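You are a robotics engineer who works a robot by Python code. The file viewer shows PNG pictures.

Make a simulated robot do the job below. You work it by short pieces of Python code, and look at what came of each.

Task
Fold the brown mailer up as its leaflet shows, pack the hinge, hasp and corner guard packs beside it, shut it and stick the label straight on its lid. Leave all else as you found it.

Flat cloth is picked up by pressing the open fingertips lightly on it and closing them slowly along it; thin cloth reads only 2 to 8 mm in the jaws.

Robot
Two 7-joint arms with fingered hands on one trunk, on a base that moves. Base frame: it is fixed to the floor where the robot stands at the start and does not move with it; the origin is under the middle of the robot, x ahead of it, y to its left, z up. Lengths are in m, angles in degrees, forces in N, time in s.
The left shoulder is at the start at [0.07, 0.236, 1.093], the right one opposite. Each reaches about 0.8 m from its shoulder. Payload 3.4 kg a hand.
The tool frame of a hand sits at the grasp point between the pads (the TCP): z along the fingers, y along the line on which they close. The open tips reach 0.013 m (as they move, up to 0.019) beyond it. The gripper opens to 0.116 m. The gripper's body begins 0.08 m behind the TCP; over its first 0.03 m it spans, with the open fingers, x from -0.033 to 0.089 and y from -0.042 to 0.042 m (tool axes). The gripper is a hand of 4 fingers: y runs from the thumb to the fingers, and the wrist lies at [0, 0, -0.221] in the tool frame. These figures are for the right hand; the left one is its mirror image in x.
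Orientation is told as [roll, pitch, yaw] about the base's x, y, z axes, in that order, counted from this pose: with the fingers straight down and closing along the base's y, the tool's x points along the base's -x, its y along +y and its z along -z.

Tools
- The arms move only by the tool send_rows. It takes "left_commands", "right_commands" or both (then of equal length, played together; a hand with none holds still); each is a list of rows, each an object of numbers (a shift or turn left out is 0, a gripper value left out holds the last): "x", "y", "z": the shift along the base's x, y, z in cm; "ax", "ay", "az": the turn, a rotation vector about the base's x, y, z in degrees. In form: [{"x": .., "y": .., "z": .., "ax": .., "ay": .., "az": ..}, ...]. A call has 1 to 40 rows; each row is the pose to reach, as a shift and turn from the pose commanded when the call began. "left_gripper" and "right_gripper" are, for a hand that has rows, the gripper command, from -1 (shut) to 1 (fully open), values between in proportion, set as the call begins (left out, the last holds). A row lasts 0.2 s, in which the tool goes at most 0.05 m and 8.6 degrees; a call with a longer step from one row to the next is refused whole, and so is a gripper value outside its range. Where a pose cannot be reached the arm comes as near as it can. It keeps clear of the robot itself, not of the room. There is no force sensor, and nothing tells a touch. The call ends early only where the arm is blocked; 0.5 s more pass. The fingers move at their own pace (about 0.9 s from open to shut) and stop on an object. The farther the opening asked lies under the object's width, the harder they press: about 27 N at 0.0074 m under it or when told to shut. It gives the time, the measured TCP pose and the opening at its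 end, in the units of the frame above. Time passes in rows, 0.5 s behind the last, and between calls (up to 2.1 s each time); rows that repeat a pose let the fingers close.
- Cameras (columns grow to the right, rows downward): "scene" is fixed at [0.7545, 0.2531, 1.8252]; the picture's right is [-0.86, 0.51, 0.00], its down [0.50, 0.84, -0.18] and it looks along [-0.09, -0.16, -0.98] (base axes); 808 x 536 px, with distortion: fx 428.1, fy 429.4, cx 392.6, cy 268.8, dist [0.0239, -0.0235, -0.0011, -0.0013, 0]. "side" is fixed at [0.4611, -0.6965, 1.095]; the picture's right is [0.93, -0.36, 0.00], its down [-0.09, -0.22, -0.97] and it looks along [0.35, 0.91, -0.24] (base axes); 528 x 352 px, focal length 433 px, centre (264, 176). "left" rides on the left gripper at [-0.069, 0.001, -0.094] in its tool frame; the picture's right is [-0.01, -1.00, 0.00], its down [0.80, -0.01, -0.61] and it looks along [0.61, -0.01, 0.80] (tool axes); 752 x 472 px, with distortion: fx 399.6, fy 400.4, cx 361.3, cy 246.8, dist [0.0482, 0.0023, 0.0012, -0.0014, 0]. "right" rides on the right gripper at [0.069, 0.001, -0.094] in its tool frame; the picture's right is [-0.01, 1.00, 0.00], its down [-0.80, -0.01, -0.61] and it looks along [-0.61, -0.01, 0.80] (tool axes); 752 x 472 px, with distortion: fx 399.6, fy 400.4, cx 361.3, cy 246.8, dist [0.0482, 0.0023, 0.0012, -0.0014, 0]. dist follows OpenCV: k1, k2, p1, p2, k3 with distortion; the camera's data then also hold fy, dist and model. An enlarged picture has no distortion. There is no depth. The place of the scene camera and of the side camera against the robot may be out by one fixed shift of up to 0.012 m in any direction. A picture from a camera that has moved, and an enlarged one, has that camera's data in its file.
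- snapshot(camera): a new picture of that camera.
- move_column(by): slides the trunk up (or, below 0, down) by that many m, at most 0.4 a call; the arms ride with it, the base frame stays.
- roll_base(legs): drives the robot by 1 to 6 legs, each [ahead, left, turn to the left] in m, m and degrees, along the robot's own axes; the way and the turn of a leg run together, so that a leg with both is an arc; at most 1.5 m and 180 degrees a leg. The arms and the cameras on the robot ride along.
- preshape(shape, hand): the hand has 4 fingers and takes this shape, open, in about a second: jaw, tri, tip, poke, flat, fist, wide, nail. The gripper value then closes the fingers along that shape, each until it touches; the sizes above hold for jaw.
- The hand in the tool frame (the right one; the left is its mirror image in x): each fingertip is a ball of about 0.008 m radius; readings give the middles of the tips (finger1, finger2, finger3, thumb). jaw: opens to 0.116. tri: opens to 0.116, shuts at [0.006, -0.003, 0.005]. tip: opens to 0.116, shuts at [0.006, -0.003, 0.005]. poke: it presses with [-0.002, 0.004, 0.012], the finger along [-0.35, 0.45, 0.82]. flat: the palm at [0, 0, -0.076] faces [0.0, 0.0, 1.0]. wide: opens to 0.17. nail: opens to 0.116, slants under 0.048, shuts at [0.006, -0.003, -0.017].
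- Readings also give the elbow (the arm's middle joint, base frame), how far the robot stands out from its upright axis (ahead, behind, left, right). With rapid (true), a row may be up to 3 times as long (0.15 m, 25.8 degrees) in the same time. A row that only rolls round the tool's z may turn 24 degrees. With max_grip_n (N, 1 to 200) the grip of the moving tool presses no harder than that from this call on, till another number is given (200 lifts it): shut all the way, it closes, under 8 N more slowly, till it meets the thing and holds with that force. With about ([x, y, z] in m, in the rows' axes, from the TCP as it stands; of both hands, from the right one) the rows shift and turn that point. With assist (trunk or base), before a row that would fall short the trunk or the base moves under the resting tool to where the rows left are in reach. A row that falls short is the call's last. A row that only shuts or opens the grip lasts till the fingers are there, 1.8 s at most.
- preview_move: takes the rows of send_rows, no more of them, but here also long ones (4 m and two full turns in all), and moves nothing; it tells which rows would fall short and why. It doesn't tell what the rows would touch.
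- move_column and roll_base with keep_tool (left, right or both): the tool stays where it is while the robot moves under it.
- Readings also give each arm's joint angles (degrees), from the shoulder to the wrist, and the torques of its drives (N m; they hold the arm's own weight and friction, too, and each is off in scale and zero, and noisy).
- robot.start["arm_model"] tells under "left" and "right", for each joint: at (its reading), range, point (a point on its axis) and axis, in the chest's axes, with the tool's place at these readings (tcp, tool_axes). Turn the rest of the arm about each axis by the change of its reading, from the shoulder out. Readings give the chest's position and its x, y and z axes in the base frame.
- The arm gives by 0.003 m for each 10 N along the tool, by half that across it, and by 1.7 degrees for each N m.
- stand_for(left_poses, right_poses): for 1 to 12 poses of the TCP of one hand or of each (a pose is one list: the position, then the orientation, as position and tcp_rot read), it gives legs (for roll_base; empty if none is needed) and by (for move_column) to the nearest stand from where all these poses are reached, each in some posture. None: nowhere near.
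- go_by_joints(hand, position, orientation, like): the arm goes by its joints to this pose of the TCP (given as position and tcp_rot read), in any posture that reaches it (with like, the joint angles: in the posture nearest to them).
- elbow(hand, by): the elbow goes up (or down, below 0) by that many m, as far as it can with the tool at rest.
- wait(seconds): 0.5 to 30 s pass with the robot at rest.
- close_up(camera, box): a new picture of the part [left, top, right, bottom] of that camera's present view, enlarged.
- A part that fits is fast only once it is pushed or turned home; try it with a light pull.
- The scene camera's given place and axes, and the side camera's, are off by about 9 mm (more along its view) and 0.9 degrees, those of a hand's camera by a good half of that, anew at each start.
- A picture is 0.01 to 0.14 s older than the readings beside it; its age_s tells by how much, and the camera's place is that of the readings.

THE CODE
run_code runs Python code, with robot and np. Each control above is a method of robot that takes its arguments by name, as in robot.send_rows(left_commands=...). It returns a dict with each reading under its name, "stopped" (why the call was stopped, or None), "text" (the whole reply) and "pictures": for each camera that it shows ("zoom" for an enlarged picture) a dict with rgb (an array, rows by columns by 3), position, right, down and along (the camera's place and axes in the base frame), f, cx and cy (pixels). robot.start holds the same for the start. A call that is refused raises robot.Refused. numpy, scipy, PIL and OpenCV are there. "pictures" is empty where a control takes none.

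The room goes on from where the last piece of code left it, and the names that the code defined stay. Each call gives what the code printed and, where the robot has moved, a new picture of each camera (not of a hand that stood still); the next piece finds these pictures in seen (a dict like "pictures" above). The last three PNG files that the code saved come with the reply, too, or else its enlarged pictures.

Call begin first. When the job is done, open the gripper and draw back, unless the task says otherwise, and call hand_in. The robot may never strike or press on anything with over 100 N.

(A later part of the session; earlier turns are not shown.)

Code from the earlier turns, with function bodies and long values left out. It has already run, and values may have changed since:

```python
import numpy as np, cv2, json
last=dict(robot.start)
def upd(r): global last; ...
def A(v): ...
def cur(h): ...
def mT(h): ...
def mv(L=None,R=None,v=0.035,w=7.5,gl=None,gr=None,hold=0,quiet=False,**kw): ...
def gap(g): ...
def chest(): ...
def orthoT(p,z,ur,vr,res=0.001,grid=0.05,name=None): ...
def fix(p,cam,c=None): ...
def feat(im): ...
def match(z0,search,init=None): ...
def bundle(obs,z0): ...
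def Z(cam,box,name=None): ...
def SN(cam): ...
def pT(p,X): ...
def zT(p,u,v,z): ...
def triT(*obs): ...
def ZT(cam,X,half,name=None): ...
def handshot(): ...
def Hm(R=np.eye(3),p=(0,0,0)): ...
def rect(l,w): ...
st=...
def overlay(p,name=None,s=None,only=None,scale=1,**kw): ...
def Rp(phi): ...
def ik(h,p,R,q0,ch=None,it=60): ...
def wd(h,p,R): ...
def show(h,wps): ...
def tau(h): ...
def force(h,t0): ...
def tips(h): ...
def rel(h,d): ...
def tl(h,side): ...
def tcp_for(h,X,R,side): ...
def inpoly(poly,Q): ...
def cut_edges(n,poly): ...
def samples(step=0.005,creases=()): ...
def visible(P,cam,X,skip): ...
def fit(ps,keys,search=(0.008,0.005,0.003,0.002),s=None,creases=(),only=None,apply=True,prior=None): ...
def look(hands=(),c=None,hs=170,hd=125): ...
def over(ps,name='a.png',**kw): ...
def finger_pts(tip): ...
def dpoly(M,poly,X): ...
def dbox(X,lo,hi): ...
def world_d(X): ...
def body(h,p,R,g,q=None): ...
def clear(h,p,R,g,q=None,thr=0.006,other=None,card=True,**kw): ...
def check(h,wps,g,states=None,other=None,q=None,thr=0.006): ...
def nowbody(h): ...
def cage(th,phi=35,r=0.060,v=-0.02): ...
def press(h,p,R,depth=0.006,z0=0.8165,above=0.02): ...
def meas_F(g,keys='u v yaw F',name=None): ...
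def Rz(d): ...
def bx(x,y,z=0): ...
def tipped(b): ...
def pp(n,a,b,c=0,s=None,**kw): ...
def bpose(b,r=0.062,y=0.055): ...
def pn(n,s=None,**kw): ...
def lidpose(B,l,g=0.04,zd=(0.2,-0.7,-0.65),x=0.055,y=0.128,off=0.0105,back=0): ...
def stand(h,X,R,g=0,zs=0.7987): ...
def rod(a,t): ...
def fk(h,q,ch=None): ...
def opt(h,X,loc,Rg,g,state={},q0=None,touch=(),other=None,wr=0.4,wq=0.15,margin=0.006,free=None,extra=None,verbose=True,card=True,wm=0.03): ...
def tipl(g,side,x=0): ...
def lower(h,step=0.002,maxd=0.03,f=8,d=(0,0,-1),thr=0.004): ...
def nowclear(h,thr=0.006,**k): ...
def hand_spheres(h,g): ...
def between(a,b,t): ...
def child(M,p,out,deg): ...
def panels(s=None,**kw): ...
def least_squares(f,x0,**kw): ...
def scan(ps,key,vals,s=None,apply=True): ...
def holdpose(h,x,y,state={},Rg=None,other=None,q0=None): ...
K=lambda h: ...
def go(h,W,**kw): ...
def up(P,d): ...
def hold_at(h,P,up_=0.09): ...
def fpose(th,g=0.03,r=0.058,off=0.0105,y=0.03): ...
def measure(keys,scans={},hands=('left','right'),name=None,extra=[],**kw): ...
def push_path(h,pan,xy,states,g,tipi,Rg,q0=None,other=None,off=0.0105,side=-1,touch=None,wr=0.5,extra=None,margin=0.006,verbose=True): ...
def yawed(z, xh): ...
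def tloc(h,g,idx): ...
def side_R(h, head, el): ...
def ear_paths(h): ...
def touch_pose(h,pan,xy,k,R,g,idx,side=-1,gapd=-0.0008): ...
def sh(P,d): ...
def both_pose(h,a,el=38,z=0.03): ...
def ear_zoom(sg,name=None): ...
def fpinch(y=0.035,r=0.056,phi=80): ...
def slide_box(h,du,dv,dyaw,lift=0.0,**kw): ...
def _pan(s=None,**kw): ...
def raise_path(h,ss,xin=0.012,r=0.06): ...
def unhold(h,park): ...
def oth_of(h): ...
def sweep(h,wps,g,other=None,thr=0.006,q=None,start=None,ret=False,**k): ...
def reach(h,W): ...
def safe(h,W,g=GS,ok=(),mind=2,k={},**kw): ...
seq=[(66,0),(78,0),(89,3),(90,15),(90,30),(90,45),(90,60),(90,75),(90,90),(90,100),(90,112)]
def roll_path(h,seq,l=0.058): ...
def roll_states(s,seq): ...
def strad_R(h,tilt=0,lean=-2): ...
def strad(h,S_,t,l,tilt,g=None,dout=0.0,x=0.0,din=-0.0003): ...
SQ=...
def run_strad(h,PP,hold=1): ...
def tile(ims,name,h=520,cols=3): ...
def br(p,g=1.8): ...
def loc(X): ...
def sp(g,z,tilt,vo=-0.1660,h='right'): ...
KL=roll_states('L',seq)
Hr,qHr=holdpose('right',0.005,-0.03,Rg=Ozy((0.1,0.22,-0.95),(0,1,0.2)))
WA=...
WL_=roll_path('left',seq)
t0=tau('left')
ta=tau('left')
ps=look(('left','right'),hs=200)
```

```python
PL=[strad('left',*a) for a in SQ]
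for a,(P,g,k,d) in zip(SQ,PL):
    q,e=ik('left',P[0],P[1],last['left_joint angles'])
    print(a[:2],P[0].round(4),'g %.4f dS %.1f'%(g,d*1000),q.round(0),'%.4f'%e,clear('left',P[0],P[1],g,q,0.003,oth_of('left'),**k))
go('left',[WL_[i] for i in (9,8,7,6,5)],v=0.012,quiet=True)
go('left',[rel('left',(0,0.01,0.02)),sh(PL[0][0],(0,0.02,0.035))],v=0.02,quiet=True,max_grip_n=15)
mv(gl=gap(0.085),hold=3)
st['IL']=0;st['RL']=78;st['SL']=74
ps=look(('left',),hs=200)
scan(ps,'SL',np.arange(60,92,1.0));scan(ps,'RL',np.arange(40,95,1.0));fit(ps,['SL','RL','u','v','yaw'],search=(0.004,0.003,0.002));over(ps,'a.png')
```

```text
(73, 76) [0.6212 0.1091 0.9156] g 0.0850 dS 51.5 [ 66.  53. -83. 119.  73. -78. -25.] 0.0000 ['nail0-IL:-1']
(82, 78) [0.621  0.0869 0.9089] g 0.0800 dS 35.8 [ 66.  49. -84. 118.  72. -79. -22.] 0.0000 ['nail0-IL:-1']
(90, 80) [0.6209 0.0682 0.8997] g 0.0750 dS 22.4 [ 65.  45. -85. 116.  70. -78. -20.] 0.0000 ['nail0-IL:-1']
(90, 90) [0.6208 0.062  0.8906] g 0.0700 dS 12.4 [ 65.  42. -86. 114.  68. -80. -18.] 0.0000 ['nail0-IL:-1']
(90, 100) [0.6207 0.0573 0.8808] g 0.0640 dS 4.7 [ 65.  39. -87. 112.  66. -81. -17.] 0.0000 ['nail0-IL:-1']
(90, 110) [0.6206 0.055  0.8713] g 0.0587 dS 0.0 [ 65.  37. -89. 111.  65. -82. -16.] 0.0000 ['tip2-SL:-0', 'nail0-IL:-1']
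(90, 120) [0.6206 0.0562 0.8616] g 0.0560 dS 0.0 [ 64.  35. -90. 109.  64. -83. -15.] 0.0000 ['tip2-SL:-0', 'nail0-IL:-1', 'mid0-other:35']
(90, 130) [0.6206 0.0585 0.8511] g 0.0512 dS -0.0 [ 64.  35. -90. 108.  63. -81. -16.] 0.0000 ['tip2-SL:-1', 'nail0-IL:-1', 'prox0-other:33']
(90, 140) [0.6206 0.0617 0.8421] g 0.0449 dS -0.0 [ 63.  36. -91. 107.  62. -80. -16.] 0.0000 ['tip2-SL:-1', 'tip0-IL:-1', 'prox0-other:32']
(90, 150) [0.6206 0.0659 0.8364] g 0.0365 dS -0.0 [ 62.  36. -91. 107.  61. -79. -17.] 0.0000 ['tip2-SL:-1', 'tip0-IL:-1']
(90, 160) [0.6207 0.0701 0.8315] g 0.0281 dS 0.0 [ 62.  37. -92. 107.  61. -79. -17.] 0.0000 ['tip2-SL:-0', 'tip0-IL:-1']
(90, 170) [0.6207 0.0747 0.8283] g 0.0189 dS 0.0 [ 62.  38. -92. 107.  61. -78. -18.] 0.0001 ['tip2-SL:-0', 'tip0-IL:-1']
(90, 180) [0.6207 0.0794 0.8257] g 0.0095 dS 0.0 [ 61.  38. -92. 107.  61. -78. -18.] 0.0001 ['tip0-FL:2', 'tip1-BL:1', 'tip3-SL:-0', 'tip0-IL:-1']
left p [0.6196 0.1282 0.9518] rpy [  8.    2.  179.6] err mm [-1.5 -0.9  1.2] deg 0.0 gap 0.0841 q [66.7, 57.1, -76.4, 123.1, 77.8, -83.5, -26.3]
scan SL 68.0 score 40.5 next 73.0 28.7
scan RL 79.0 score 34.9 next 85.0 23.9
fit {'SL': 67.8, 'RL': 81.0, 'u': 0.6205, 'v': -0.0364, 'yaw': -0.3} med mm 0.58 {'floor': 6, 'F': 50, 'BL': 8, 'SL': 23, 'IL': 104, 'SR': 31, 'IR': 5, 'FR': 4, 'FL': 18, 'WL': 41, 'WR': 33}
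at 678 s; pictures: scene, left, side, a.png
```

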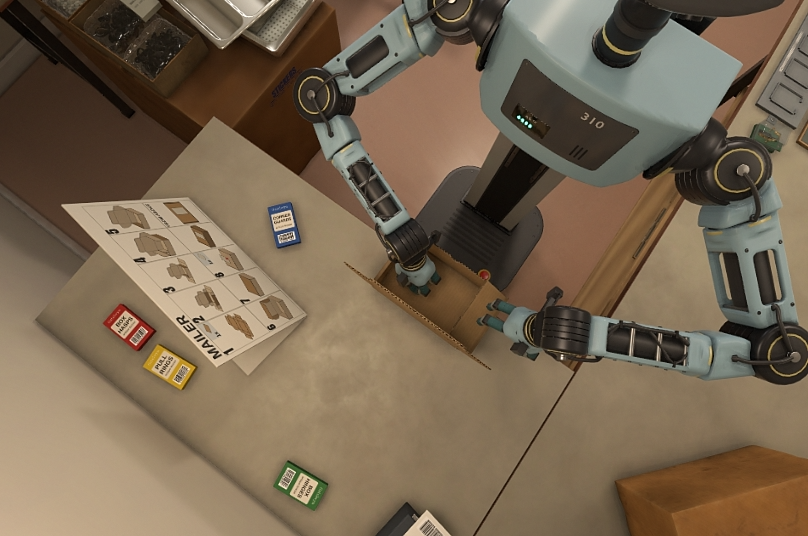

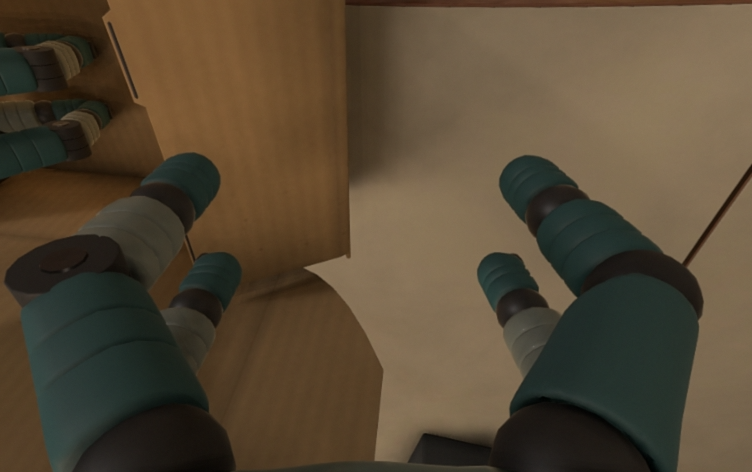

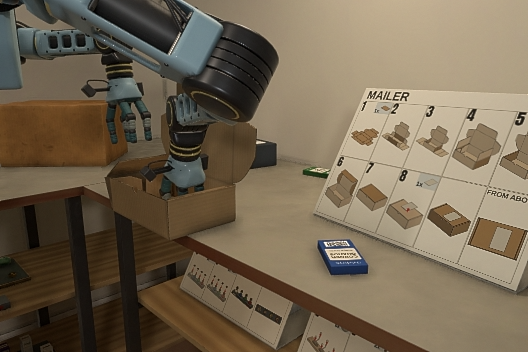

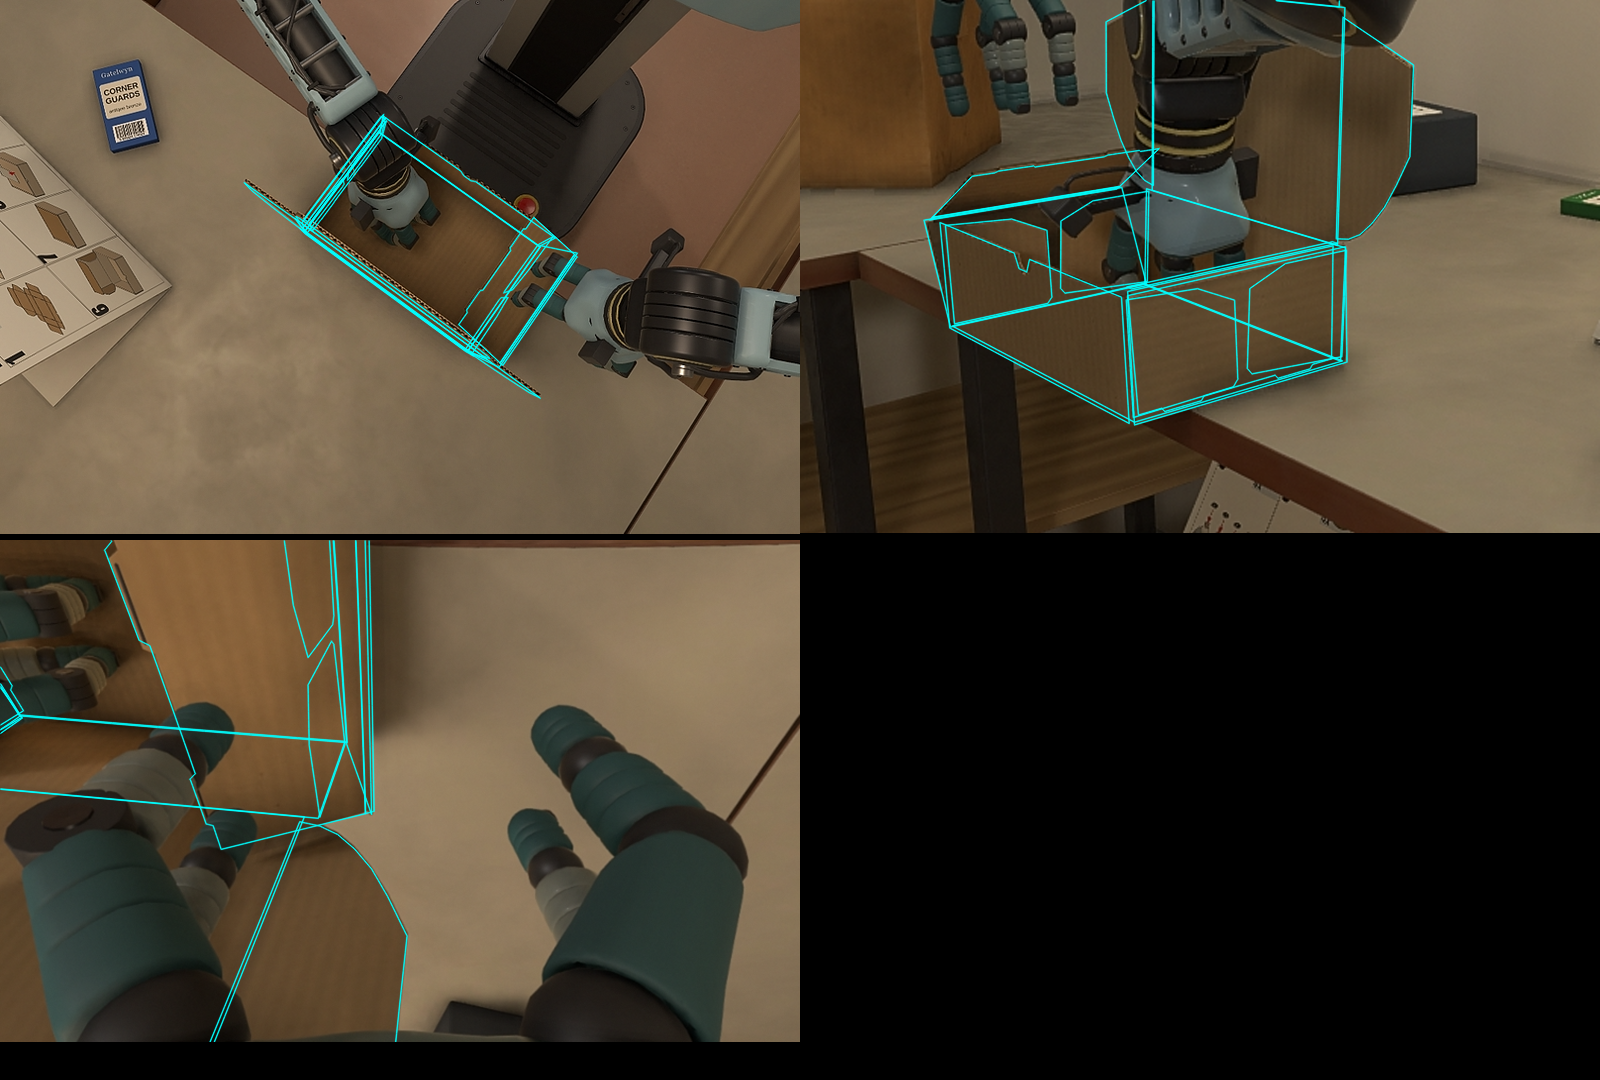

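```python
st['v']=-0.0372
SQL=[(68,80,.058,8,.085),(79,80,.058,8,.08),(90,82,.058,8,.075),(90,90,.058,6,.07),(90,100,.058,4,.064),(90,110,.058,2,None),(90,122,.058,0,.054),(90,134,.058,0,None),(90,144,.058,-2,None),(90,152,.059,-4,None)]
PL=[strad('left',*a) for a in SQL]
go('left',[sh(PL[0][0],(0,0.004,0.012))],v=0.015,quiet=True);t0=tau('left')
run_strad('left',PL)
ps=look(('left','right'),hs=170);over(ps,'a.png')
```

```text
0.0850 gap 0.0841 err [-2.8  0.9  0.3] F [0.  0.  0.6] tips v [0.0673 0.0665 0.1659 0.1662] z 0.9097
0.0800 gap 0.0797 err [-1.2 -0.8  0.9] F [-0.3  0.3 -0.2] tips v [0.0426 0.0422 0.1379 0.1375] z 0.9049
0.0750 gap 0.0758 err [-2.7  0.   0.4] F [-0.1  0.4  0.5] tips v [0.0199 0.0222 0.1113 0.1128] z 0.893
0.0700 gap 0.0713 err [-1.6  0.7  2.2] F [0.4 1.  0.1] tips v [0.0214 0.0219 0.1034 0.1072] z 0.8878
0.0640 gap 0.0549 err [-1.2  4.4  5.4] F [-0.1 13.  12.4] tips v [0.034  0.033  0.0984 0.1023] z 0.882
!! off target at rows 0 4 of 4
time_s: 688.2
left_position: [0.5464, 0.2974, 0.8856]
left_tcp_rot: [-0.5, 2.5, -157.4]
left_finger_gap: 0.048
left_shape: jaw
left_fingertips: [[-0.0192, 0.0194, 0.0021], [0.0193, 0.019, 0.0013], [0.0188, -0.0288, 0.0019], [-0.0186, -0.0372, 0.0024]]
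left_joint angles: [65.1, 35.9, -86.4, 111.6, 64.7, -87.1, -14.7]
left_joint torques: [-0.13, -4.99, -2.09, 1.77, 1.21, 4.52, 0.14]
left_elbow: [0.3354, 0.5143, 1.1295]
right_position: [0.6021, 0.1782, 0.8161]
right_tcp_rot: [17.0, -4.6, 21.8]
right_finger_gap: 0.0002
right_shape: jaw
right_fingertips: [[0.0187, 0.0093, 0.0058], [-0.0187, 0.0042, 0.0052], [-0.0195, -0.006, 0.0035], [0.0187, -0.0011, 0.0027]]
right_joint angles: [55.6, 37.2, -88.7, 105.7, 59.0, -61.5, -18.3]
right_joint torques: [4.4, 0.73, -1.34, 2.34, 0.53, 0.23, 0.29]
right_elbow: [0.6111, -0.1848, 1.0991]
left joints allow a turn about the tool's z of: [160.0, -220.0]
trunk travel left (down, up): [-0.738, 0.202]
robot x, y, heading: [0.218, 0.0603, 23.0]
stands out: [0.432, 0.263, 0.435, 0.438]
chest position: [0.2156, 0.0605, 1.2309]
chest axes: [[0.9201, 0.3917, 0.0019], [-0.3917, 0.9201, -0.0009], [-0.0021, 0.0001, 1.0]]
left p [0.6192 0.0603 0.8856] rpy [ -0.5   2.5 179.6] err mm [-1.7  5.1 14.3] deg 2.5 gap 0.048 q [65.1, 35.9, -86.4, 111.6, 64.7, -87.1, -14.7]
Traceback (most recent call last):
  File "code101", line 5, in <module>
    run_strad('left',PL)
    ~~~~~~~~~^^^^^^^^^^^
  File "code88", line 3, in run_strad
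    go(h,[P],v=0.004,quiet=True,hold=hold,**{'g'+h[0]:gap(g)})
    ~~^^^^^^^^^^^^^^^^^^^^^^^^^^^^^^^^^^^^^^^^^^^^^^^^^^^^^^^^
  File "code52", line 2, in go
    def go(h,W,**kw): return mv(**{K(h):W},**kw)
                             ~~^^^^^^^^^^^^^^^^^
  File "code6", line 67, in mv
    print('!! off target at rows',i,j,'of',n); print(r['text']); stat(*P); sync(*P); raise RuntimeError('move fell short')
                                                                                     ^^^^^^^^^^^^^^^^^^^^^^^^^^^^^^^^^^^^^
RuntimeError: move fell short
at 688 s; pictures: scene, left, side
```

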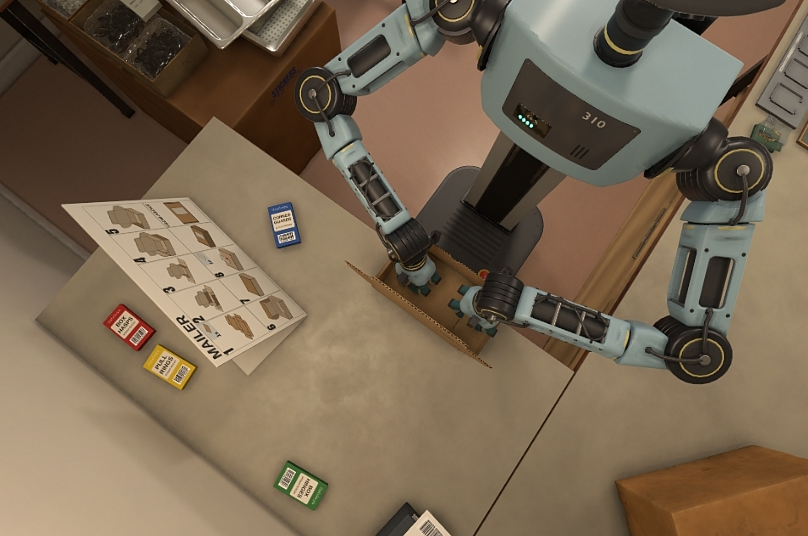

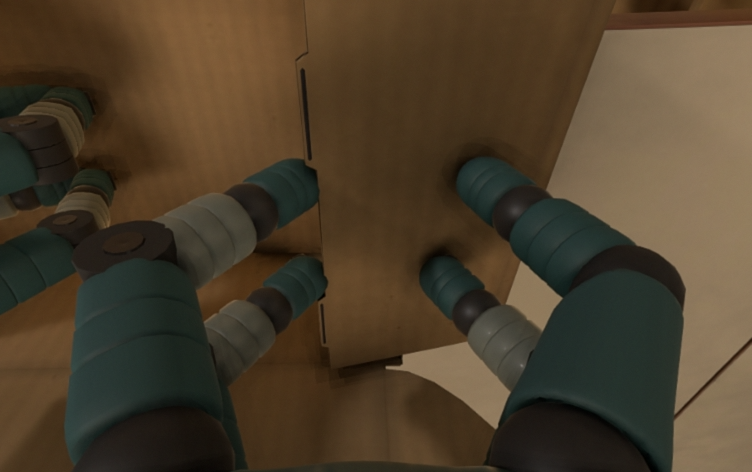

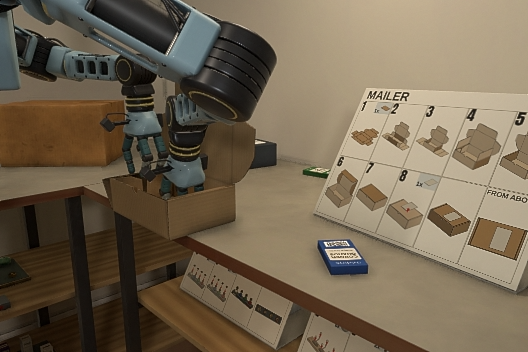

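```python
print(force('left',t0).round(1))
mv(L=rel('left',(0,0,0.012)),gl=gap(0.07),hold=2,v=0.006,quiet=True)
go('left',[rel('left',(0,0.0,0.04)),sh(PL[0][0],(0,0.0,0.05))],v=0.015,hold=2)
st.update(IL=0,RL=81,SL=68)
ps=look(('left','right'),hs=200)
scan(ps,'SL',np.arange(55,92,1.0));scan(ps,'RL',np.arange(40,115,1.0));fit(ps,['SL','RL','u','v','yaw','F','B','lid','FL','BL'],search=(0.004,0.003,0.002));over(ps,'a.png')
```

```text
[-0.8 20.2 32.1]
!! off target at rows 0 10 of 10
time_s: 692.0
left_position: [0.5286, 0.3438, 0.95]
left_tcp_rot: [10.2, 1.8, -157.6]
left_finger_gap: 0.0693
left_shape: jaw
left_fingertips: [[-0.0195, 0.0429, 0.0047], [0.0186, 0.0431, 0.0038], [0.0182, -0.0432, 0.0044], [-0.0189, -0.0424, 0.0051]]
left_joint angles: [66.4, 55.1, -76.5, 122.3, 78.3, -81.8, -25.6]
left_joint torques: [10.19, 1.93, 4.89, 1.92, -0.02, -0.05, -0.01]
left_elbow: [0.2629, 0.5598, 1.17]
right_position: [0.6023, 0.1782, 0.8159]
right_tcp_rot: [17.1, -4.5, 21.6]
right_finger_gap: 0.0002
right_shape: jaw
right_fingertips: [[0.0187, 0.0093, 0.0058], [-0.0187, 0.0042, 0.0052], [-0.0191, -0.0053, 0.0032], [0.0196, 0.0009, 0.0019]]
right_joint angles: [55.5, 37.1, -88.8, 105.8, 58.8, -61.4, -18.1]
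right_joint torques: [5.07, 1.89, -1.01, 0.46, -0.39, -0.12, 0.31]
right_elbow: [0.6087, -0.1865, 1.0983]
left joints allow a turn about the tool's z of: [140.0, -200.0]
trunk travel left (down, up): [-0.738, 0.202]
robot x, y, heading: [0.218, 0.0603, 22.9]
stands out: [0.439, 0.263, 0.511, 0.438]
chest position: [0.2185, 0.06, 1.2325]
chest axes: [[0.9203, 0.3911, -0.0007], [-0.3911, 0.9203, -0.0001], [0.0006, 0.0003, 1.0]]
left p [0.6209 0.1099 0.95  ] rpy [ 10.2   1.8 179.4] err mm [ -0.5  -6.4 -14.2] deg 2.2 gap 0.0693 q [66.4, 55.1, -76.5, 122.3, 78.3, -81.8, -25.6]
Traceback (most recent call last):
  File "code102", line 3, in <module>
    go('left',[rel('left',(0,0.0,0.04)),sh(PL[0][0],(0,0.0,0.05))],v=0.015,hold=2)
    ~~^^^^^^^^^^^^^^^^^^^^^^^^^^^^^^^^^^^^^^^^^^^^^^^^^^^^^^^^^^^^^^^^^^^^^^^^^^^^
  File "code52", line 2, in go
    def go(h,W,**kw): return mv(**{K(h):W},**kw)
                             ~~^^^^^^^^^^^^^^^^^
  File "code6", line 67, in mv
    print('!! off target at rows',i,j,'of',n); print(r['text']); stat(*P); sync(*P); raise RuntimeError('move fell short')
                                                                                     ^^^^^^^^^^^^^^^^^^^^^^^^^^^^^^^^^^^^^
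RuntimeError: move fell short
at 692 s; pictures: scene, left, side
```

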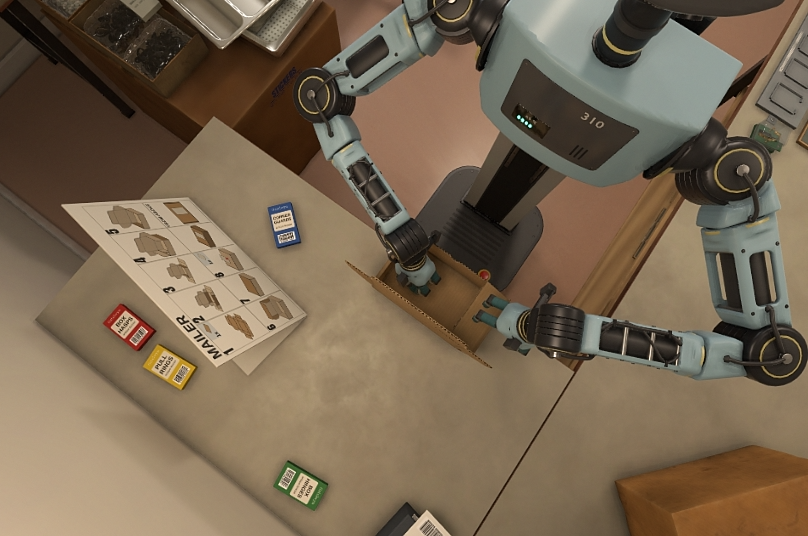

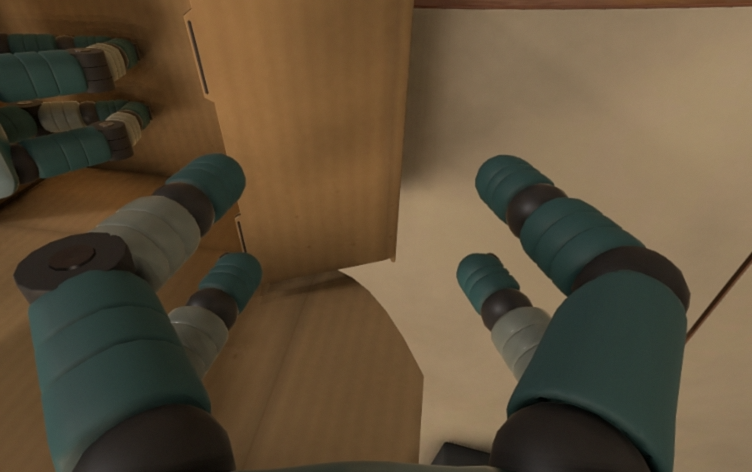

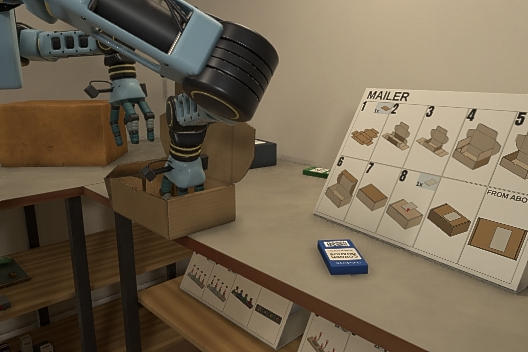

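```python
st.update(IL=0,RL=81,SL=68)
ps=look(('left','right'),hs=200)
scan(ps,'SL',np.arange(55,92,1.0));scan(ps,'RL',np.arange(40,115,1.0));fit(ps,['SL','RL','u','v','yaw','F','B','lid'],search=(0.004,0.003,0.002));fit(ps,['SL','RL','u','v','yaw','F','B','lid','FL','BL'],search=(0.003,0.002));over(ps,'a.png')
a=ZT('scene',pp('SL',0.07,0),55);b=ZT('side',pp('SL',0.07,0),45)
tile([br(a),br(b)],'b.png',h=500,cols=2)
```

```text
scan SL 70.0 score 34.4 next 64.0 25.7
scan RL 81.0 score 27.3 next 74.0 20.7
fit {'SL': 67.0, 'RL': 84.3, 'u': 0.6203, 'v': -0.0368, 'yaw': -0.3, 'F': 89.4, 'B': 86.7, 'lid': 0.6} med mm 0.27 {'floor': 13, 'F': 64, 'BR': 2, 'SL': 26, 'IL': 78, 'SR': 34, 'IR': 5, 'FR': 4, 'FL': 18, 'BL': 15, 'WL': 42, 'WR': 30}
fit {'SL': 66.8, 'RL': 84.5, 'u': 0.6204, 'v': -0.0369, 'yaw': -0.3, 'F': 89.2, 'B': 87.0, 'lid': 0.2, 'FL': 90.9, 'BL': 89.8} med mm 0.24 {'floor': 14, 'F': 63, 'BR': 5, 'SL': 28, 'IL': 80, 'SR': 35, 'IR': 6, 'FR': 4, 'FL': 19, 'BL': 15, 'WL': 42, 'WR': 30}
at 692 s; pictures: a.png, b.png
```

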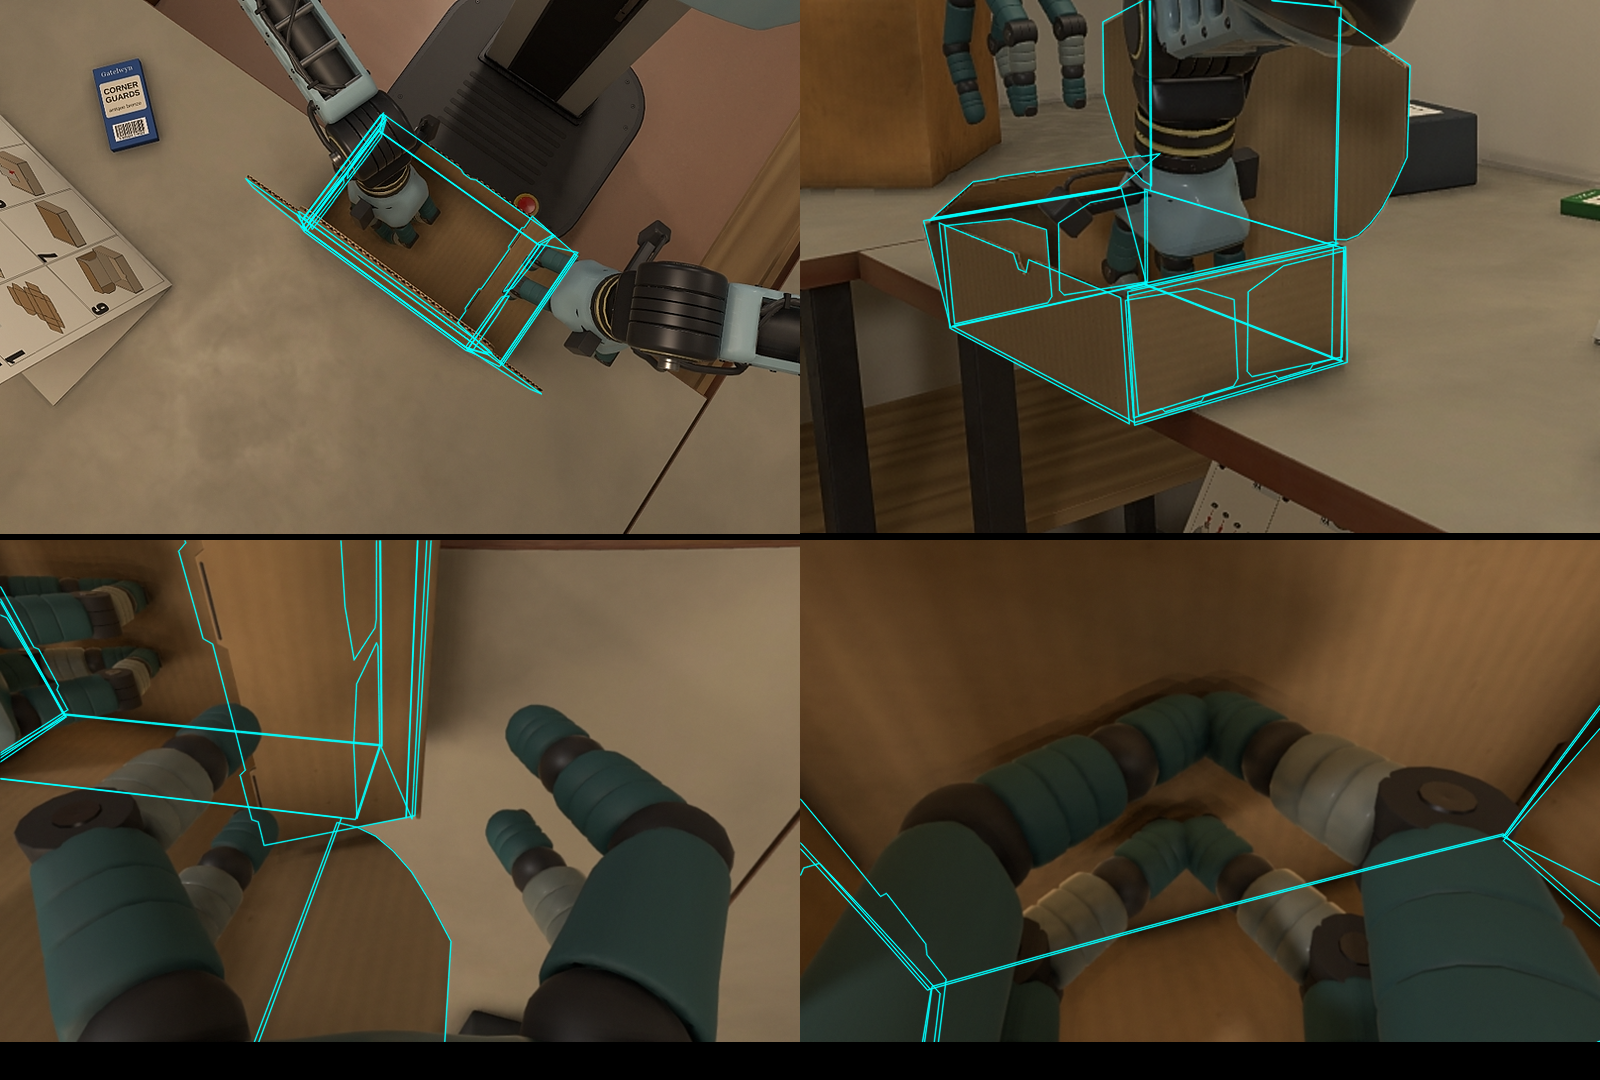

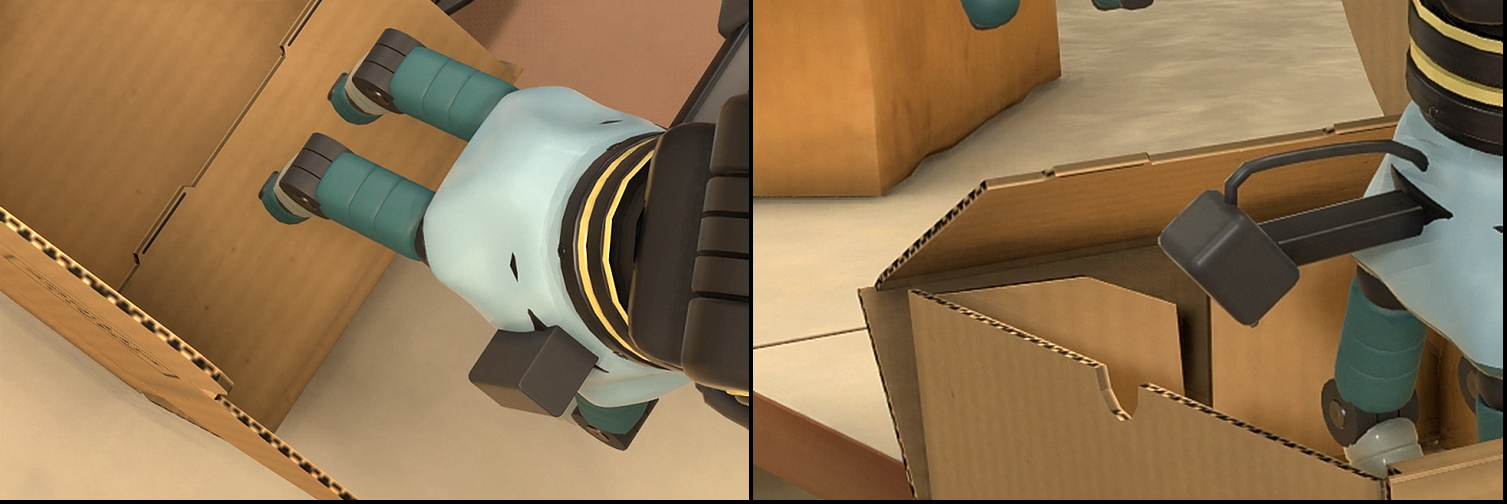

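```python
def strad2(h,S_,t,l,r_out,din=-0.0003,dout=0.0):
    s='R' if h=='right' else 'L';a,b=-10,65
    for i in range(8):
        tl_=(a+b)/2;P,g,k,d=strad(h,S_,t,l,tl_,None,dout=dout,din=din)
        M=panels(**k)['S'+s][0];r=(P[0]+P[1]@tloc(h,g,[2,3])-M[:3,3])@M[:3,0]
        if r>r_out: a=tl_
        else: b=tl_
    return (P,g,k,d),tl_
S2=[(67,84,.052,.060),(75,84,.052,.060),(83,85,.053,.060),(90,88,.054,.060),(90,99,.055,.060),(90,110,.056,.059),(90,122,.057,.056)]
PL2=[]
for a in S2:
    x,tl_=strad2('left',*a,din=0.001 if a[0]<80 else -0.0003);PL2.append(x);P,g,k,d=x
    q,e=ik('left',P[0],P[1],last['left_joint angles'])
    print(a[:2],'tilt %.0f'%tl_,P[0].round(4),'g %.4f dS %.1f'%(g,d*1000),q.round(0),'%.4f'%e,clear('left',P[0],P[1],g,q,0.003,oth_of('left'),**k))
P0=PL2[0][0];Wp=[(P0[0]-P0[1][:,2]*0.05,P0[1]),P0]
sweep('left',Wp,0.07,oth_of('left'))
```

```text
(67, 84) tilt 52 [0.6221 0.0964 0.8826] g 0.0595 dS 0.0 [ 40.  65. -71. 105. 119. -45. -82.] 0.0000 ['tip2-SL:-0', 'nail0-IL:0']
(75, 84) tilt 45 [0.6219 0.0845 0.8835] g 0.0597 dS -0.0 [ 45.  63. -73. 110. 104. -45. -66.] 0.0000 ['tip2-SL:-1', 'nail0-IL:0']
(83, 85) tilt 35 [0.6216 0.0716 0.8823] g 0.0598 dS -0.0 [ 50.  59. -76. 113.  87. -51. -47.] 0.0000 ['tip2-SL:-1', 'nail0-IL:-1']
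(90, 88) tilt 25 [0.6214 0.0602 0.8793] g 0.0599 dS -0.0 [ 55.  53. -79. 115.  75. -61. -33.] 0.0002 ['tip2-BL:3', 'tip3-SL:-1', 'nail0-IL:-1']
(90, 99) tilt 16 [0.6211 0.058  0.8736] g 0.0588 dS 0.0 [ 58.  47. -82. 114.  69. -69. -25.] 0.0000 ['tip2-BL:3', 'tip3-SL:-0', 'nail0-IL:-1']
(90, 110) tilt 8 [0.6209 0.057  0.8675] g 0.0572 dS 0.0 [ 61.  41. -85. 112.  65. -77. -20.] 0.0000 ['tip2-BL:3', 'tip3-SL:-0', 'nail0-IL:-1']
(90, 122) tilt 0 [0.6208 0.0574 0.8598] g 0.0544 dS 0.0 [ 62.  36. -87. 109.  62. -84. -16.] 0.0001 ['tip2-BL:3', 'tip3-SL:-0', 'nail0-IL:-1']
sweep left [(4.0, 'tip2-SL wp1'), (4.0, 'nail0-IL wp1')]
at 692 s; pictures: none, as the robot has not moved
```

```python
def run_strad(h,PP,hold=1,lim=0.0055):
    for P,g,k,d in PP:
        go(h,[P],v=0.004,w=3,quiet=True,hold=hold,**{'g'+h[0]:gap(g)});e=(mT(h)[0]-cur(h)[0])
        print('%.4f'%g,'gap',last[h+'_finger_gap'],'err',(e*1000).round(1),'F',force(h,t0).round(1),'tips v',tips(h)[:,1].round(4),'z',tips(h)[:,2].round(3))
        st.update(k)
        if np.linalg.norm(e)>lim: print('STOP lag');return False
    return True
Wp=[(P0[0]-P0[1][:,2]*0.05,P0[1]),(P0[0]+A([0,0.002,0.001]),P0[1])]
mv(gl=gap(0.08),hold=1,quiet=True)
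safe('left',Wp[:1],0.08,v=0.02);go('left',Wp[1:],v=0.01,hold=1);t0=tau('left')
run_strad('left',PL2[:4])
ps=look(('left','right'),hs=170);over(ps,'a.png')
```

```text
left p [0.6237 0.0992 0.8846] rpy [ 52.7   1.7 179.7] err mm [1.6 0.8 1. ] deg 0.4 gap 0.0786 q [42.7, 65.6, -73.0, 105.9, 120.2, -44.2, -82.3]
0.0595 gap 0.0566 err [ 1.4  1.9 -0.1] F [ 0.6  0.3 -0.1] tips v [0.0713 0.0722 0.1172 0.1166] z [0.908 0.909 0.853 0.85 ]
0.0597 gap 0.0593 err [0.4 1.2 0.8] F [-0.1  2.5  1.4] tips v [0.0556 0.0563 0.1093 0.1094] z [0.907 0.909 0.855 0.853]
0.0598 gap 0.0597 err [0.8 0.8 0.5] F [-1.   2.7  1.2] tips v [0.0389 0.0391 0.1007 0.1013] z [0.899 0.902 0.858 0.856]
0.0599 gap 0.0597 err [0.8 1.7 1.7] F [-1.3  2.5  1.5] tips v [0.0259 0.0262 0.0942 0.0947] z [0.892 0.894 0.862 0.86 ]
at 701 s; pictures: scene, left, side, a.png
```

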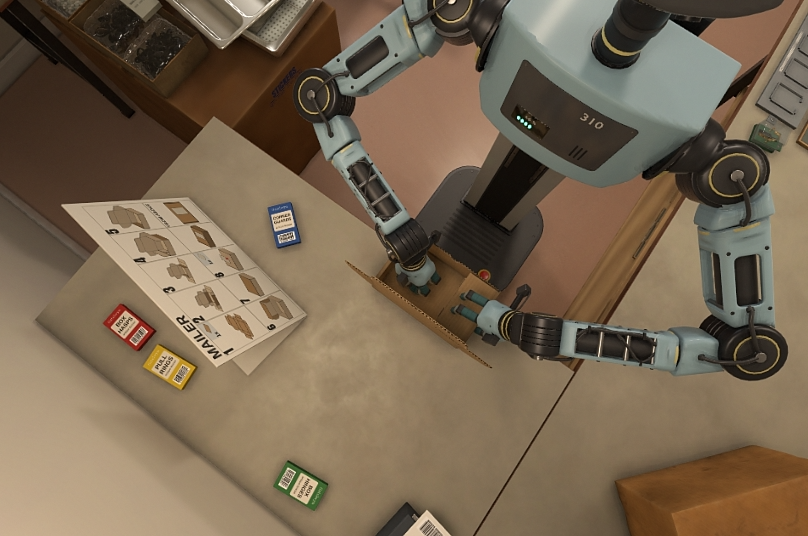

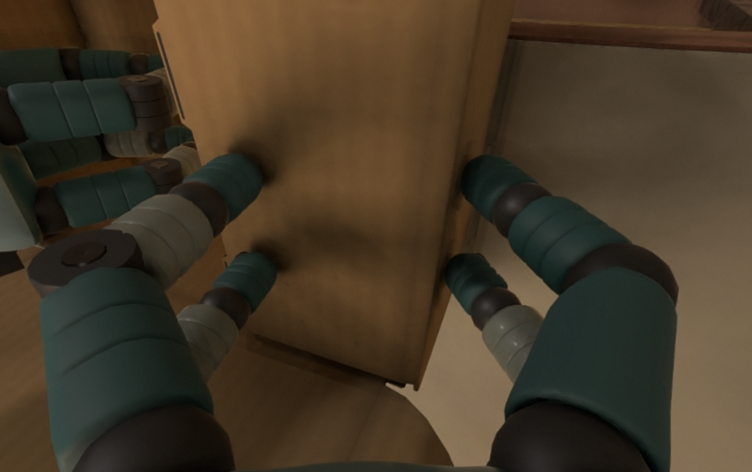

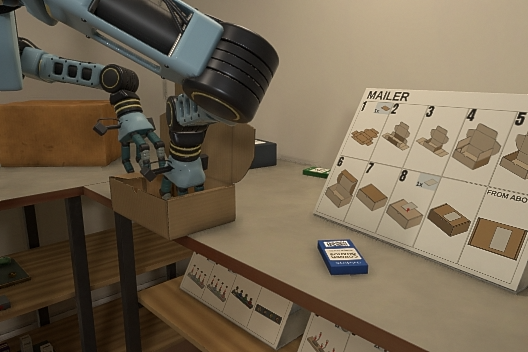

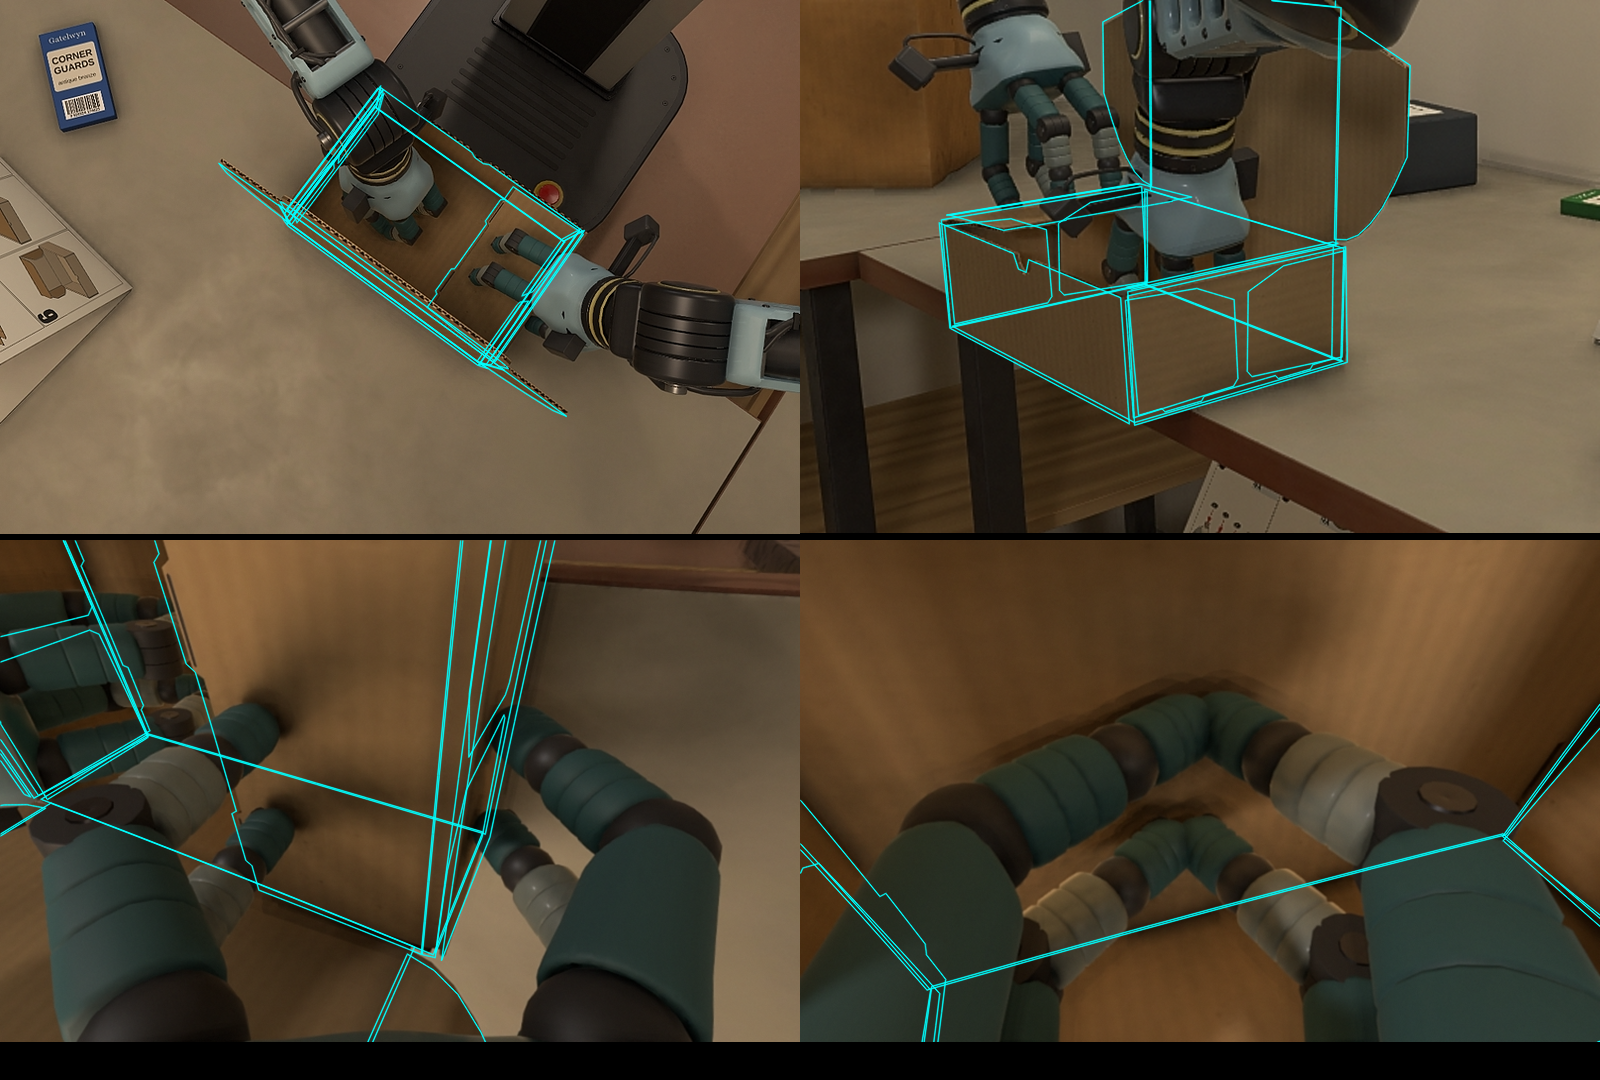

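```python
PP=[]
for a in [(90,99,.055,.060),(90,110,.056,.059)]:
    x,_=strad2('left',*a);PP.append(x)
for a in [(90,122,.057,0,.053),(90,134,.058,0,None),(90,144,.058,-2,None),(90,152,.059,-4,None)]:
    PP.append(strad('left',*a))
PP=[(sh(P,(0,-0.0015,0)),g,k,d) for P,g,k,d in PP]
run_strad('left',PP)
ps=look(('left','right'),hs=170);over(ps,'a.png')
```

```text
0.0588 gap 0.0585 err [0.6 0.7 0.9] F [-1.6  1.9  0.4] tips v [0.0199 0.02   0.0922 0.0913] z [0.879 0.882 0.861 0.859]
0.0572 gap 0.058 err [0.1 1.9 0.8] F [-1.   0.4 -0.1] tips v [0.0202 0.0204 0.0933 0.0932] z [0.867 0.871 0.86  0.858]
0.0530 gap 0.047 err [1.  2.9 1.1] F [-0.9  7.   3.4] tips v [0.0302 0.0293 0.0897 0.0915] z [0.857 0.857 0.857 0.855]
0.0487 gap 0.0475 err [ 0.8  0.8 -1. ] F [-0.9 -1.1 -0.2] tips v [0.0291 0.0309 0.092  0.0928] z [0.842 0.843 0.843 0.84 ]
0.0420 gap 0.0357 err [-0.2  3.3  0.4] F [-0.9  2.9  2.3] tips v [0.0444 0.0443 0.091  0.0917] z [0.835 0.835 0.838 0.837]
0.0365 gap 0.0359 err [1.2 2.7 0.7] F [-2.   1.1 -0. ] tips v [0.0465 0.0475 0.0923 0.0939] z [0.83  0.831 0.833 0.833]
at 710 s; pictures: scene, left, side, a.png
```

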